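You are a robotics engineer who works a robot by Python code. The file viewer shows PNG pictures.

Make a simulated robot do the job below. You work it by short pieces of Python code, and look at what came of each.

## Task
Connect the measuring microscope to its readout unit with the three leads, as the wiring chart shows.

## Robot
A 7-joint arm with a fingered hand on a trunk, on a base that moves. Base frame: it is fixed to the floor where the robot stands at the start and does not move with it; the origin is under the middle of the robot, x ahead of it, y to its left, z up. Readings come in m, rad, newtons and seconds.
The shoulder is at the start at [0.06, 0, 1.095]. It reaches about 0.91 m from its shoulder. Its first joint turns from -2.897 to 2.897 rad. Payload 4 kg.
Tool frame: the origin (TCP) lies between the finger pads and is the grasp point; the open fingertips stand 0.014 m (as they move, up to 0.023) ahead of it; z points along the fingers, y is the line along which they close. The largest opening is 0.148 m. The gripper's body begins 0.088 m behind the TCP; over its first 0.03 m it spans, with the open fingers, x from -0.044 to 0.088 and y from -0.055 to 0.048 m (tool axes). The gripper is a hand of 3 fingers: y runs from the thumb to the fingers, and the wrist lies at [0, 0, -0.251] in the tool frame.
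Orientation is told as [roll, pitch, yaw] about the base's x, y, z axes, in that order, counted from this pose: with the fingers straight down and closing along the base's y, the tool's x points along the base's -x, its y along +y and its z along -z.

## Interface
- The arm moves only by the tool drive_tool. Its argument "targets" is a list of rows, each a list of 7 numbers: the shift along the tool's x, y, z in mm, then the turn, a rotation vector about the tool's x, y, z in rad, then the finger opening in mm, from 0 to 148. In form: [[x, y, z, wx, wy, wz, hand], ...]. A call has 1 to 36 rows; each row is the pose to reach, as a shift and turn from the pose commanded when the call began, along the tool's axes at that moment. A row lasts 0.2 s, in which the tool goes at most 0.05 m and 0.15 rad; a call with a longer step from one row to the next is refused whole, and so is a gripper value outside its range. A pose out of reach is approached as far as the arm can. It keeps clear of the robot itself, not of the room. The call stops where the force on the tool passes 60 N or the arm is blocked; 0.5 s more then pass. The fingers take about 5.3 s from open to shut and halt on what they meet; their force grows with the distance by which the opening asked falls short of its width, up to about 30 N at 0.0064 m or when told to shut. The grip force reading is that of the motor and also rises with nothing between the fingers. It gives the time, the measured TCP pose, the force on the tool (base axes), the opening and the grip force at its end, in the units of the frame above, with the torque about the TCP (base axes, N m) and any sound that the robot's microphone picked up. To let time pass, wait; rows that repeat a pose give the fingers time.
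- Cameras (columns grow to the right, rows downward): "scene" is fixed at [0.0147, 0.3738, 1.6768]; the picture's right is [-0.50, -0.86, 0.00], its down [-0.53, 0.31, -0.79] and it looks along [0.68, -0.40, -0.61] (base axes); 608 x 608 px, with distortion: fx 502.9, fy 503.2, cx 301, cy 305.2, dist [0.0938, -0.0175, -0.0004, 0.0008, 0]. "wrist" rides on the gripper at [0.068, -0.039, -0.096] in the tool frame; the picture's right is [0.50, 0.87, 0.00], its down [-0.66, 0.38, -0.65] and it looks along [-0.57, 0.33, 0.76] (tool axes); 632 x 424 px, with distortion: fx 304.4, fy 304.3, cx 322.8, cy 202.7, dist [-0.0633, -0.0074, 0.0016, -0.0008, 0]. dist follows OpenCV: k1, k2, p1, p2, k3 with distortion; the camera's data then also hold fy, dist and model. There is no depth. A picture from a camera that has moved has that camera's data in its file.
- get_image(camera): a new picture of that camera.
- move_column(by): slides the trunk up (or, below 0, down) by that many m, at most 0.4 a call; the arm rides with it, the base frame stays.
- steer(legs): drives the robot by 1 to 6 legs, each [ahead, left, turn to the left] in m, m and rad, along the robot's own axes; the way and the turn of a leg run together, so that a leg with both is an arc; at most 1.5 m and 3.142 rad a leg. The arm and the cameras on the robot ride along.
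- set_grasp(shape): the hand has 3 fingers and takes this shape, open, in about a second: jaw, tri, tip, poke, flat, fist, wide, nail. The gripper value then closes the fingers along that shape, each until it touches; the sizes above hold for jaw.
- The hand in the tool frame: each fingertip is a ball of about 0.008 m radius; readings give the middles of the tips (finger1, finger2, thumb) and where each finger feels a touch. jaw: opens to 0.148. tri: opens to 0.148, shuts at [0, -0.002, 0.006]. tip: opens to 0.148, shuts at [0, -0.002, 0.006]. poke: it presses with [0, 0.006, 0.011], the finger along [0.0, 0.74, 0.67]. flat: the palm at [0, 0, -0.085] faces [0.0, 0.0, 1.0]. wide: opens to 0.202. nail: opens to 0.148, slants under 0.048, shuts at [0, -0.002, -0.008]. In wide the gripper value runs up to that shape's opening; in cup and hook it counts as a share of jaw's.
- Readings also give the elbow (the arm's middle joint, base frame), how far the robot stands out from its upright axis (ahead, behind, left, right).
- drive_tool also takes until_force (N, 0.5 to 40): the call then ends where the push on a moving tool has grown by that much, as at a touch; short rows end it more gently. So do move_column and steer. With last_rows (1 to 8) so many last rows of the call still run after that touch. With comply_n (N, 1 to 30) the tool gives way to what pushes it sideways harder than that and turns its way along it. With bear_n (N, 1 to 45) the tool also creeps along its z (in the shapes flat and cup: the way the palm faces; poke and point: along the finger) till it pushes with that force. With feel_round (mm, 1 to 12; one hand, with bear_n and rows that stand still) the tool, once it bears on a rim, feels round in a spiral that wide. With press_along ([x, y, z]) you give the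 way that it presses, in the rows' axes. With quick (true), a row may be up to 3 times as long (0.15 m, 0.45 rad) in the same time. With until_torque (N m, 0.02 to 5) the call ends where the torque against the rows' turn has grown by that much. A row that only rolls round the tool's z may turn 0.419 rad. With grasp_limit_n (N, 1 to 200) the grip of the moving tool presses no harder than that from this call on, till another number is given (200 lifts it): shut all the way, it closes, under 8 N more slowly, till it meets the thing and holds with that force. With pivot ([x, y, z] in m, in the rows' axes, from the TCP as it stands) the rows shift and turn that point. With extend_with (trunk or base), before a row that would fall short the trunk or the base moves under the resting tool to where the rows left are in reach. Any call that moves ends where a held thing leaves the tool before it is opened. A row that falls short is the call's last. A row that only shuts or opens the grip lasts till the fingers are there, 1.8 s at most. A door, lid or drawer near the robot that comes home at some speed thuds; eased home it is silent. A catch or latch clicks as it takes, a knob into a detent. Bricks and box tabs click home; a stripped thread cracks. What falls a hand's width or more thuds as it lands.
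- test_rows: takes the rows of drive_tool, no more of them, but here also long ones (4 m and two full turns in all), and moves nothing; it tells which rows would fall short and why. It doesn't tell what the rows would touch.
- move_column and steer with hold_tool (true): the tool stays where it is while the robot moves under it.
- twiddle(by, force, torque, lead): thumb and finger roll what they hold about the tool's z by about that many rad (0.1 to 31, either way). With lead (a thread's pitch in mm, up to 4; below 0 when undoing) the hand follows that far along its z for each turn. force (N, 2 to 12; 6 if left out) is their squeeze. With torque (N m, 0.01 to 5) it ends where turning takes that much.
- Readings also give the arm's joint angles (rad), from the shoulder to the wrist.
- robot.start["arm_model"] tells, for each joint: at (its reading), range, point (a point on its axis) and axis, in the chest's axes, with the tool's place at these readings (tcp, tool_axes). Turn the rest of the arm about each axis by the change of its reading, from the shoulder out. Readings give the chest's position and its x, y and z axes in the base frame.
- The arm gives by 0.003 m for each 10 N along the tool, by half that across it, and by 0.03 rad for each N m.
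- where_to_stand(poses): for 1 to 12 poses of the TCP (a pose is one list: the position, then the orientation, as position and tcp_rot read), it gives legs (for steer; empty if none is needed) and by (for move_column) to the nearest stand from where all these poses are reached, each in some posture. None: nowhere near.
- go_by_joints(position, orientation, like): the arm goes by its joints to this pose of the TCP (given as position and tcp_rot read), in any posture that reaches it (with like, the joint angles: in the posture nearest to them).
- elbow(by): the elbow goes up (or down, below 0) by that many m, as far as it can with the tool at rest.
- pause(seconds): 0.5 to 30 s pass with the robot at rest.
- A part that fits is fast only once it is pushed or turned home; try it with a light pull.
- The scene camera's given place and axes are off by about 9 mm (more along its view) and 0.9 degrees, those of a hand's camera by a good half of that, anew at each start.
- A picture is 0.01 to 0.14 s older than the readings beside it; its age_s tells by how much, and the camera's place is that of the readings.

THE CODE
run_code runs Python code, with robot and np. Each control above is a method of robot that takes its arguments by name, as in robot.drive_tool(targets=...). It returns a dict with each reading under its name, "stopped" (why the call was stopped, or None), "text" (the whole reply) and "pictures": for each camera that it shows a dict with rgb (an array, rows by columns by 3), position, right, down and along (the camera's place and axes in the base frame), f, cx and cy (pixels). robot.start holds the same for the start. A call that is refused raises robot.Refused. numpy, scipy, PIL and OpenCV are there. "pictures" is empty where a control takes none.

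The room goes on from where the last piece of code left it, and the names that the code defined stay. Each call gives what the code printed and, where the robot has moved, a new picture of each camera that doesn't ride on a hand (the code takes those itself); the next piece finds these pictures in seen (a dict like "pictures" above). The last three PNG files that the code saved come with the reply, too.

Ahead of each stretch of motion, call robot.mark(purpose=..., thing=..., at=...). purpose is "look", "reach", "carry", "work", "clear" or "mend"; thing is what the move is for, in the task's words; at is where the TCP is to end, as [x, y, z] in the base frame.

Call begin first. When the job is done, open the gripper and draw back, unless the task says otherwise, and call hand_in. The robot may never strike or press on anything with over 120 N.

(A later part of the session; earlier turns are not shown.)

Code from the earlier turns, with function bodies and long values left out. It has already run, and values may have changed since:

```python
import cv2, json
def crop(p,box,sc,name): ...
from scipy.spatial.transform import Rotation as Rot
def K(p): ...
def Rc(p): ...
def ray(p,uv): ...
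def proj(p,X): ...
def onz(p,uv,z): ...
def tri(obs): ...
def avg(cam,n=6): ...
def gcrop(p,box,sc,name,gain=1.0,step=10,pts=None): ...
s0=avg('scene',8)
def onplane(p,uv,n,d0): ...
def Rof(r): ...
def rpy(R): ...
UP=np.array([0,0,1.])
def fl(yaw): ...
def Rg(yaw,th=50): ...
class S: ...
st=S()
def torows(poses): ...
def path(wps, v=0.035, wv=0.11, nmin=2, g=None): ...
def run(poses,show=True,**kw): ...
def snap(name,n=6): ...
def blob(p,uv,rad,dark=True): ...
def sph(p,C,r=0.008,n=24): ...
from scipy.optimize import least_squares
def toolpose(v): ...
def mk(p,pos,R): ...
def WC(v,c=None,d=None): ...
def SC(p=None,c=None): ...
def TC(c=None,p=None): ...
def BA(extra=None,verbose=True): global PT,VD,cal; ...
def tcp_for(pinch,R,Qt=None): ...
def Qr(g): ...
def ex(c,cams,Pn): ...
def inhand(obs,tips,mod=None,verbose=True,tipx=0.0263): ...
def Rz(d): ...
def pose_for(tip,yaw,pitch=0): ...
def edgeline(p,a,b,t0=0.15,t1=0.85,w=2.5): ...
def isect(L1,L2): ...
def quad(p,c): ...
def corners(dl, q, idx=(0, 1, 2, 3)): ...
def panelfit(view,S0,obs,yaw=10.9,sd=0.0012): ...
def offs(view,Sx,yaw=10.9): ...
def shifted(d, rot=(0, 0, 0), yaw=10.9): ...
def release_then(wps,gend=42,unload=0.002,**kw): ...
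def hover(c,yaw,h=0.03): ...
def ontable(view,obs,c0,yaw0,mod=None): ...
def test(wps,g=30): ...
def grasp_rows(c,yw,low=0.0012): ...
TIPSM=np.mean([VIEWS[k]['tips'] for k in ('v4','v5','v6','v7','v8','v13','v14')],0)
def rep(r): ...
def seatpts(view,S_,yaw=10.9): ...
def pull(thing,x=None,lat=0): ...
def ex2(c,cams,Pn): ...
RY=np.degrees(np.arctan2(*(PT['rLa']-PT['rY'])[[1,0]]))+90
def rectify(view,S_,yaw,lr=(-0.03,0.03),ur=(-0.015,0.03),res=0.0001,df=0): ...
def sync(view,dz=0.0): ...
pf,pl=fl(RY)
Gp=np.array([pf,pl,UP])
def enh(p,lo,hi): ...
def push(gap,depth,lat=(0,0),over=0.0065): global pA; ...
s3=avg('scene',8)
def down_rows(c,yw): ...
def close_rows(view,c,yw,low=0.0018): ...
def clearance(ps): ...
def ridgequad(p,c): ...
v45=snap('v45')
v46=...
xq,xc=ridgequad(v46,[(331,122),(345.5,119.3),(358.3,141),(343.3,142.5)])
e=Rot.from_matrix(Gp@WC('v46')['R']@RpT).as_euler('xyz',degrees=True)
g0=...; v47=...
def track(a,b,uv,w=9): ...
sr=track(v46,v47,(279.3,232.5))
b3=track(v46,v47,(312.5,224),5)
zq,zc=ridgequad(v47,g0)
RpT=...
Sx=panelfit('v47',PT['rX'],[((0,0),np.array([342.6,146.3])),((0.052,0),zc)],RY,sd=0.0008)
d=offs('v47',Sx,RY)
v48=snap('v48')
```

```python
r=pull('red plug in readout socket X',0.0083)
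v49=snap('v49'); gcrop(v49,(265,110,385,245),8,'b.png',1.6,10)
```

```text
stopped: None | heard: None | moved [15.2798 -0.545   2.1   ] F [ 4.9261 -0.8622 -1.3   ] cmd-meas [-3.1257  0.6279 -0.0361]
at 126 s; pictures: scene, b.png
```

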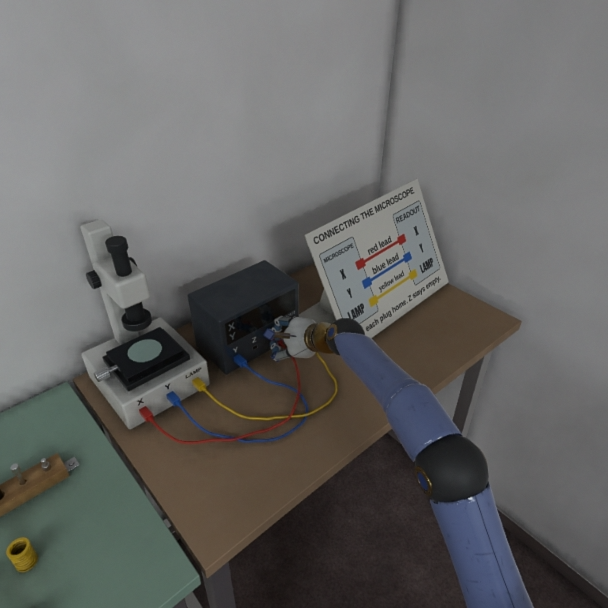

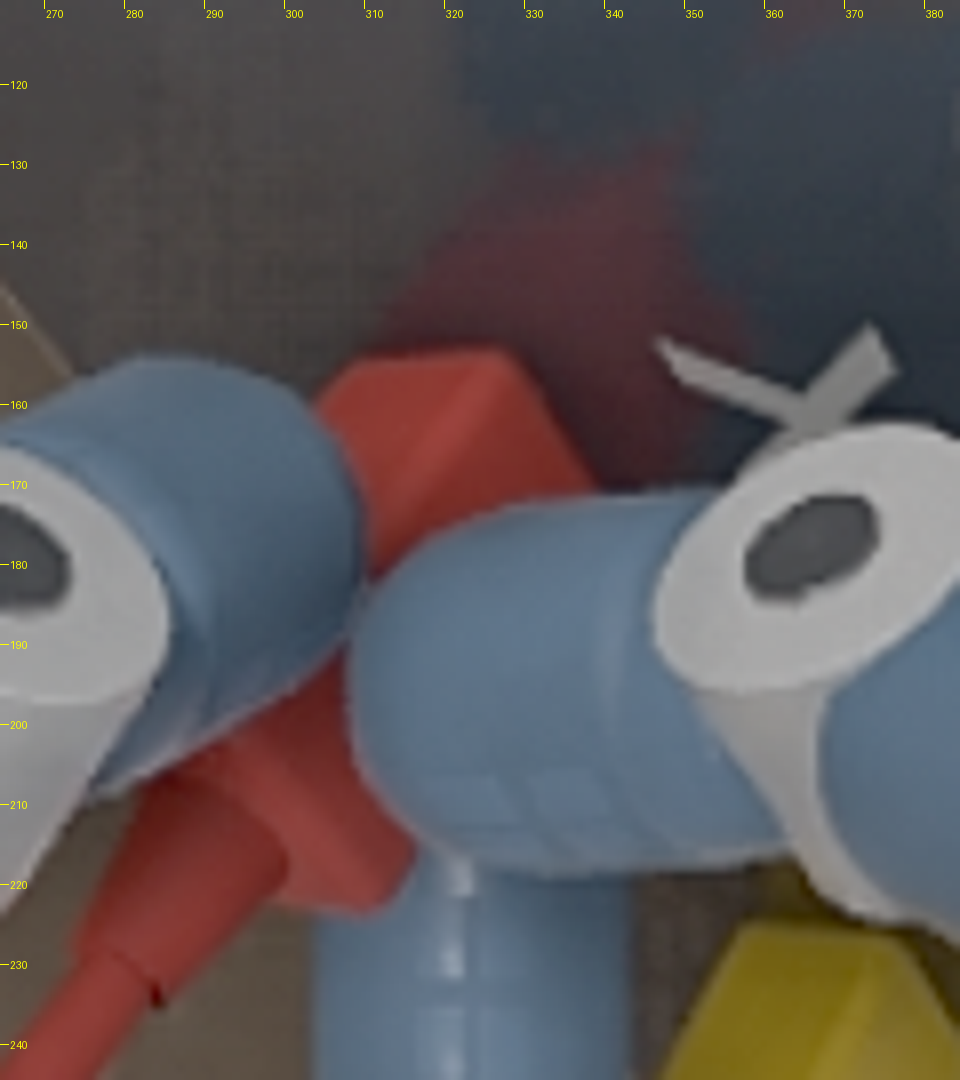

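```python
fin=(np.array([0.62,0.0,1.04]),Rg(25,55))
robot.mark(purpose='clear',thing='red plug in readout socket X',at=list(fin[0]))
r=run(release_then([shifted([-0.035,0,0.035])],gend=36,v=0.02),show=False); print(r['stopped'],r.get('heard'))
v50=snap('v50'); gcrop(v50,(220,20,440,250),4.5,'a.png',1.6,10,np.vstack([seatpts('v50',PT[k],RY) for k in('rX','rLa')]+[proj(WC('v50'),[PT['rZ']])]))
ps=path([fin],v=0.014,g=120); print(len(ps),clearance(ps).min())
r=run(ps)
v51=snap('v51'); gcrop(v51,(0,0,632,424),2,'b.png',1.3,50)
s5=avg('scene',8); gcrop(s5,(90,290,370,460),4.5,'c.png',1.5,20)
```

```text
None None
17 0.06745813289057608
t: 131.9
position: [0.6199, -0.0004, 1.0395]
tcp_rot: [0.625, 0.788, -1.917]
ft_force: [-0.8, -0.7, -0.2]
torque: [-0.03, 0.01, 0.01]
grip_width: 0.1178
grip_force: 0.1
shape: jaw
fingertips: [[0.058, 0.0331, 0.0061], [-0.0579, 0.0339, 0.0062], [-0.0001, -0.0685, 0.0063]]
joint angles: [0.166, 0.07, -0.066, 1.51, 0.735, 0.864, 0.098]
elbow: [0.1182, -0.0094, 1.1488]
joints allow a turn about the tool's z of: [2.793, -3.142]
trunk travel left (down, up): [-0.25, 0.34]
robot x, y, heading: [-0.0017, 0.0031, 0.004]
stands out: [0.673, 0.285, 0.319, 0.261]
chest position: [-0.0004, -0.0011, 0.8143]
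chest axes: [[1.0, 0.0, -0.0001], [0.0, 1.0, -0.0001], [0.0001, 0.0001, 1.0]]
meas-cmd [-0.1 -0.4 -0.5] [-0.0018 -0.003  -0.0039]
at 132 s; pictures: scene, a.png, b.png, c.png
```

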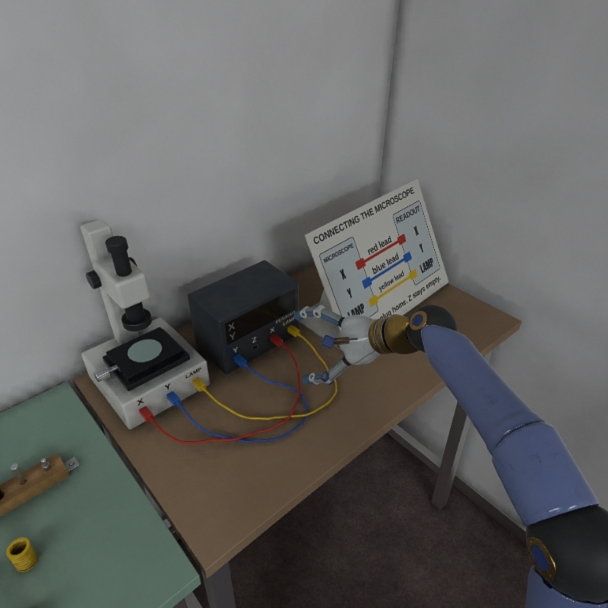

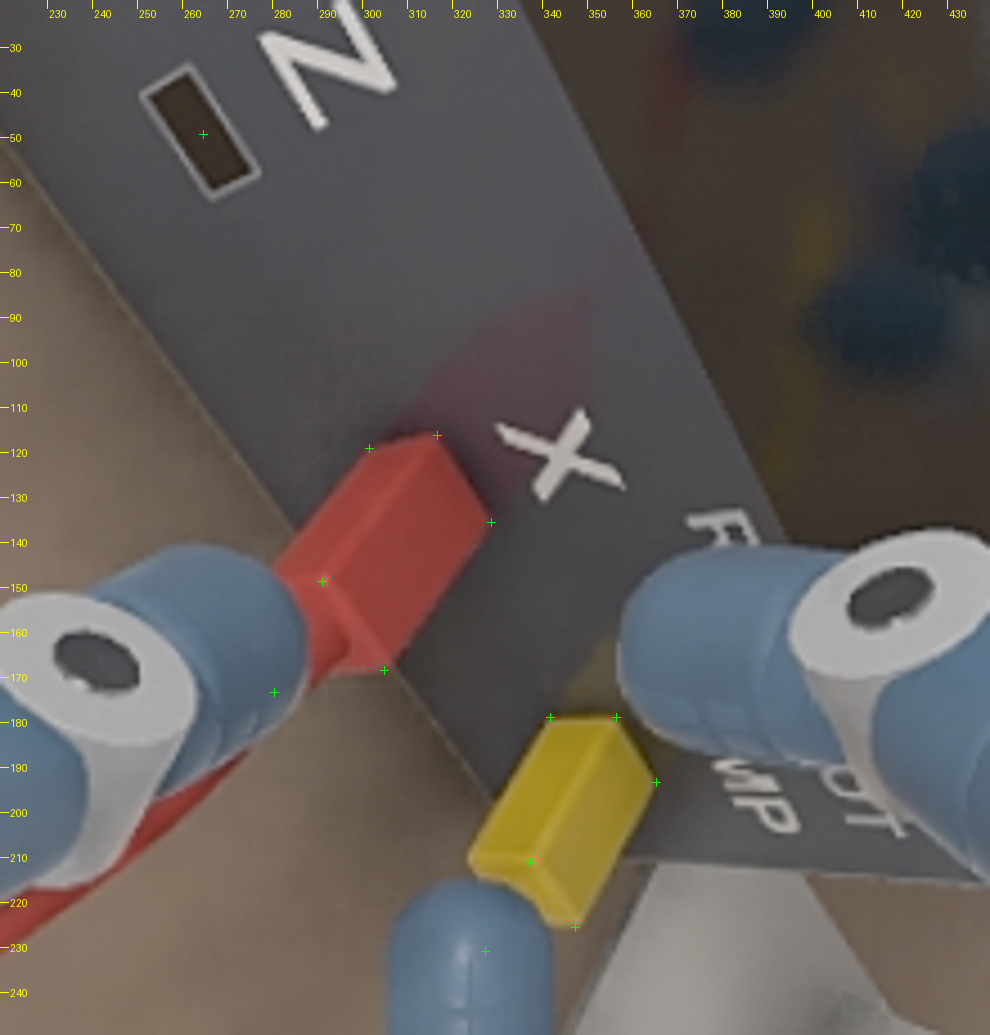

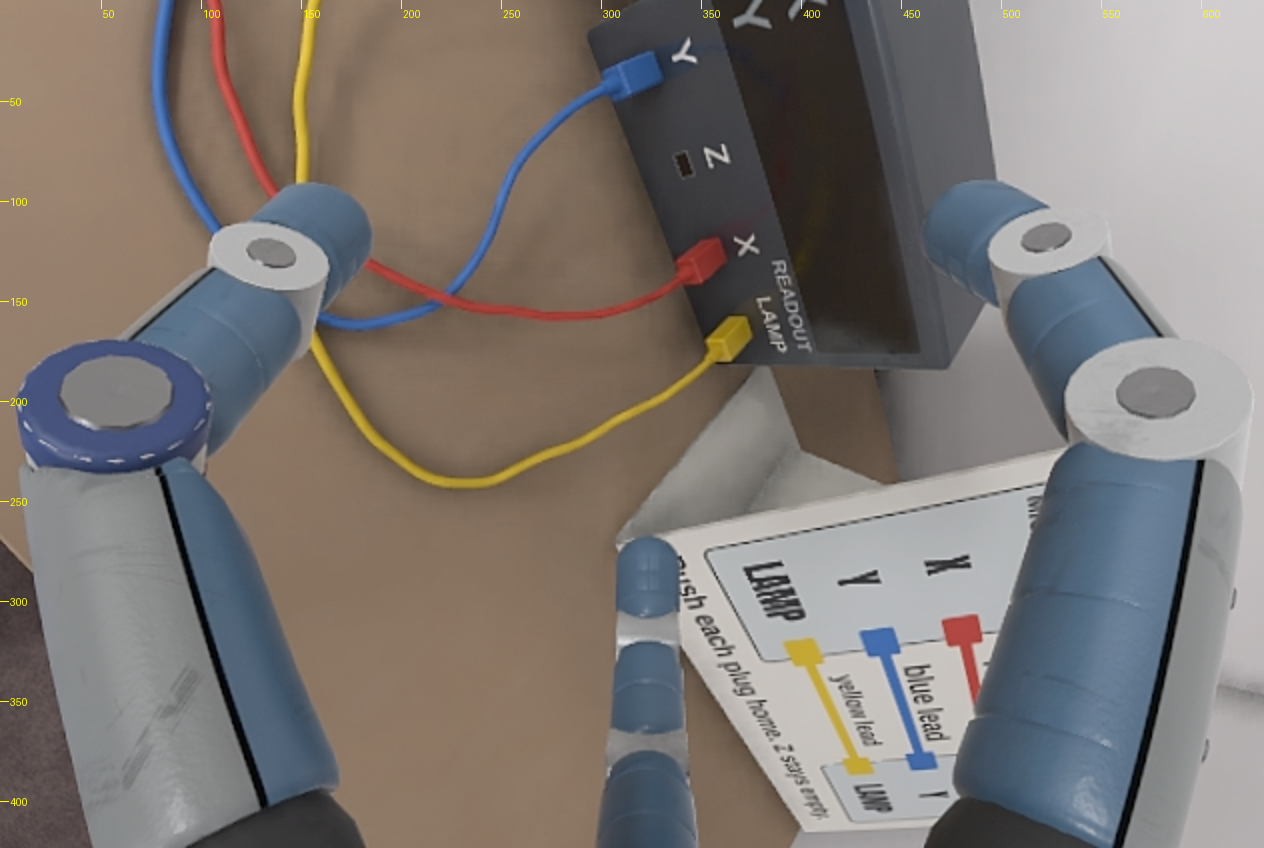

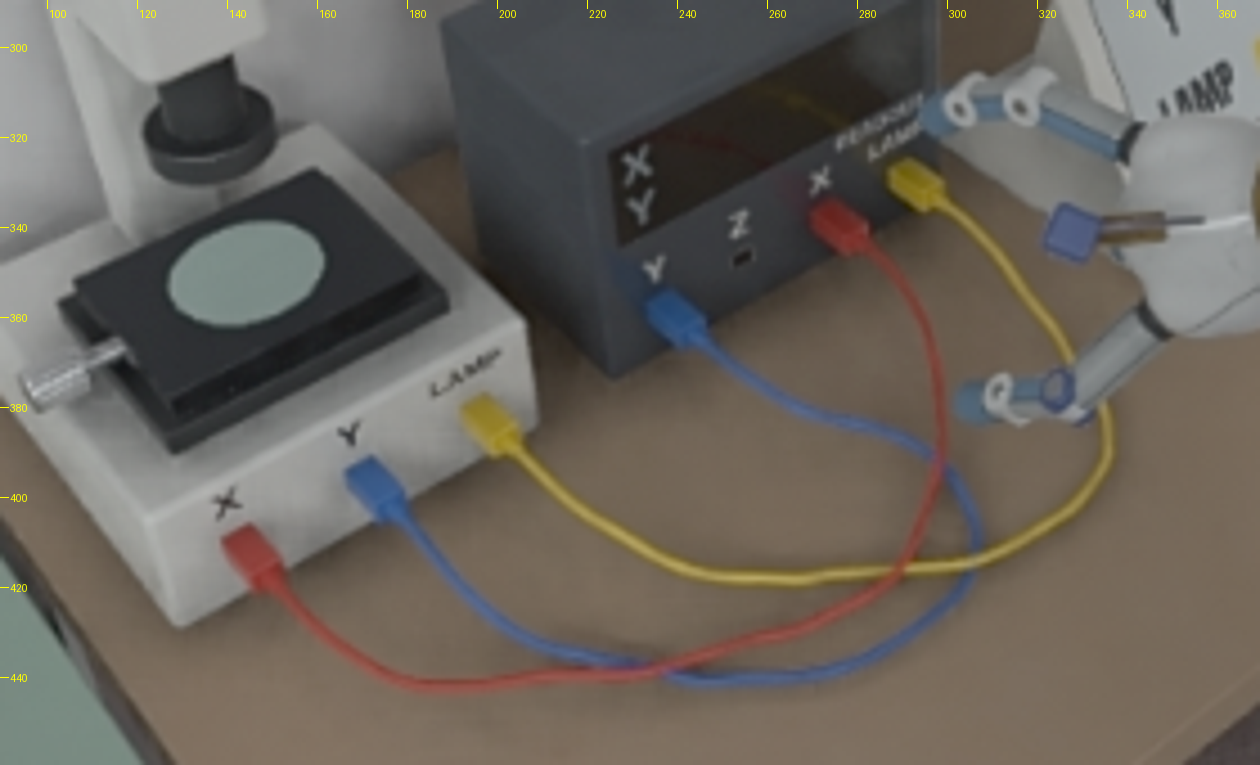

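```python
for k,uv in {'red@mic':(145,413),'blue@mic':(173,398),'yellow@mic':(198,383)}.items(): print(k,(track(s3,s5,uv,5)-uv).round(2))
for k,uv in {'stage':(145,350),'eyepiece':(117,245),'readout':(232,331),'readoutZ':(254,342),'chart':(330,240),'chart2':(408,200),'spring':(22,555),'rack':(45,463)}.items(): print(k,(track(s0,s5,uv,8)-uv).round(2))
gcrop(v51,(285,10,405,190),5,'a.png',1.5,10,np.vstack([seatpts('v51',PT[k],RY) for k in('rY','rX','rLa')]+[proj(WC('v51'),[PT['rZ']])]))
```

```text
red@mic [0.05 0.03]
blue@mic [-0.03  0.04]
yellow@mic [0.04 0.18]
stage [-0.1  -0.01]
eyepiece [-0.05  0.09]
readout [0. 0.]
readoutZ [0. 0.]
chart [ 0.02 -0.09]
chart2 [ 0.01 -0.01]
spring [ 0.04 -0.01]
rack [0.05 0.  ]
at 132 s; pictures: a.png
```

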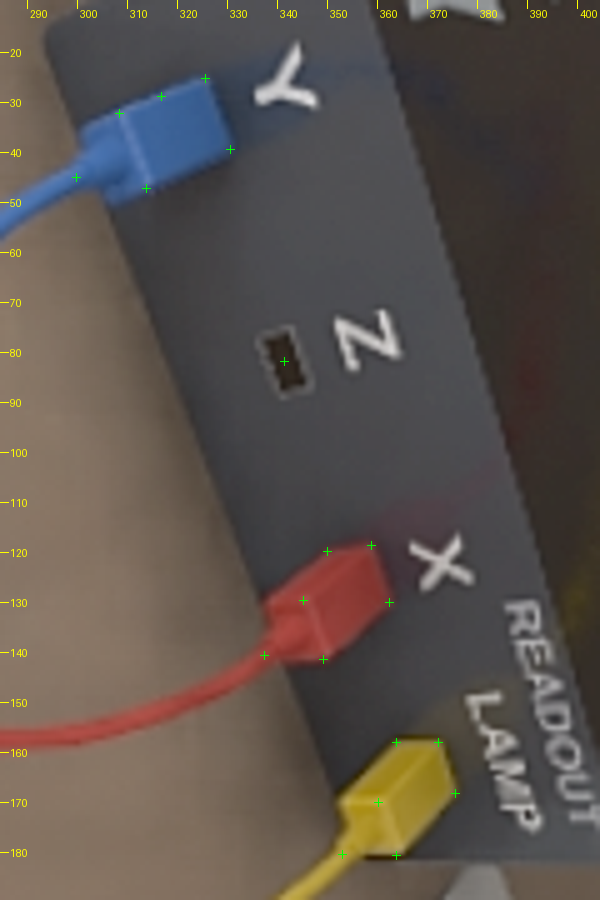

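Request:
hand_in()

```text
Handed in.
```

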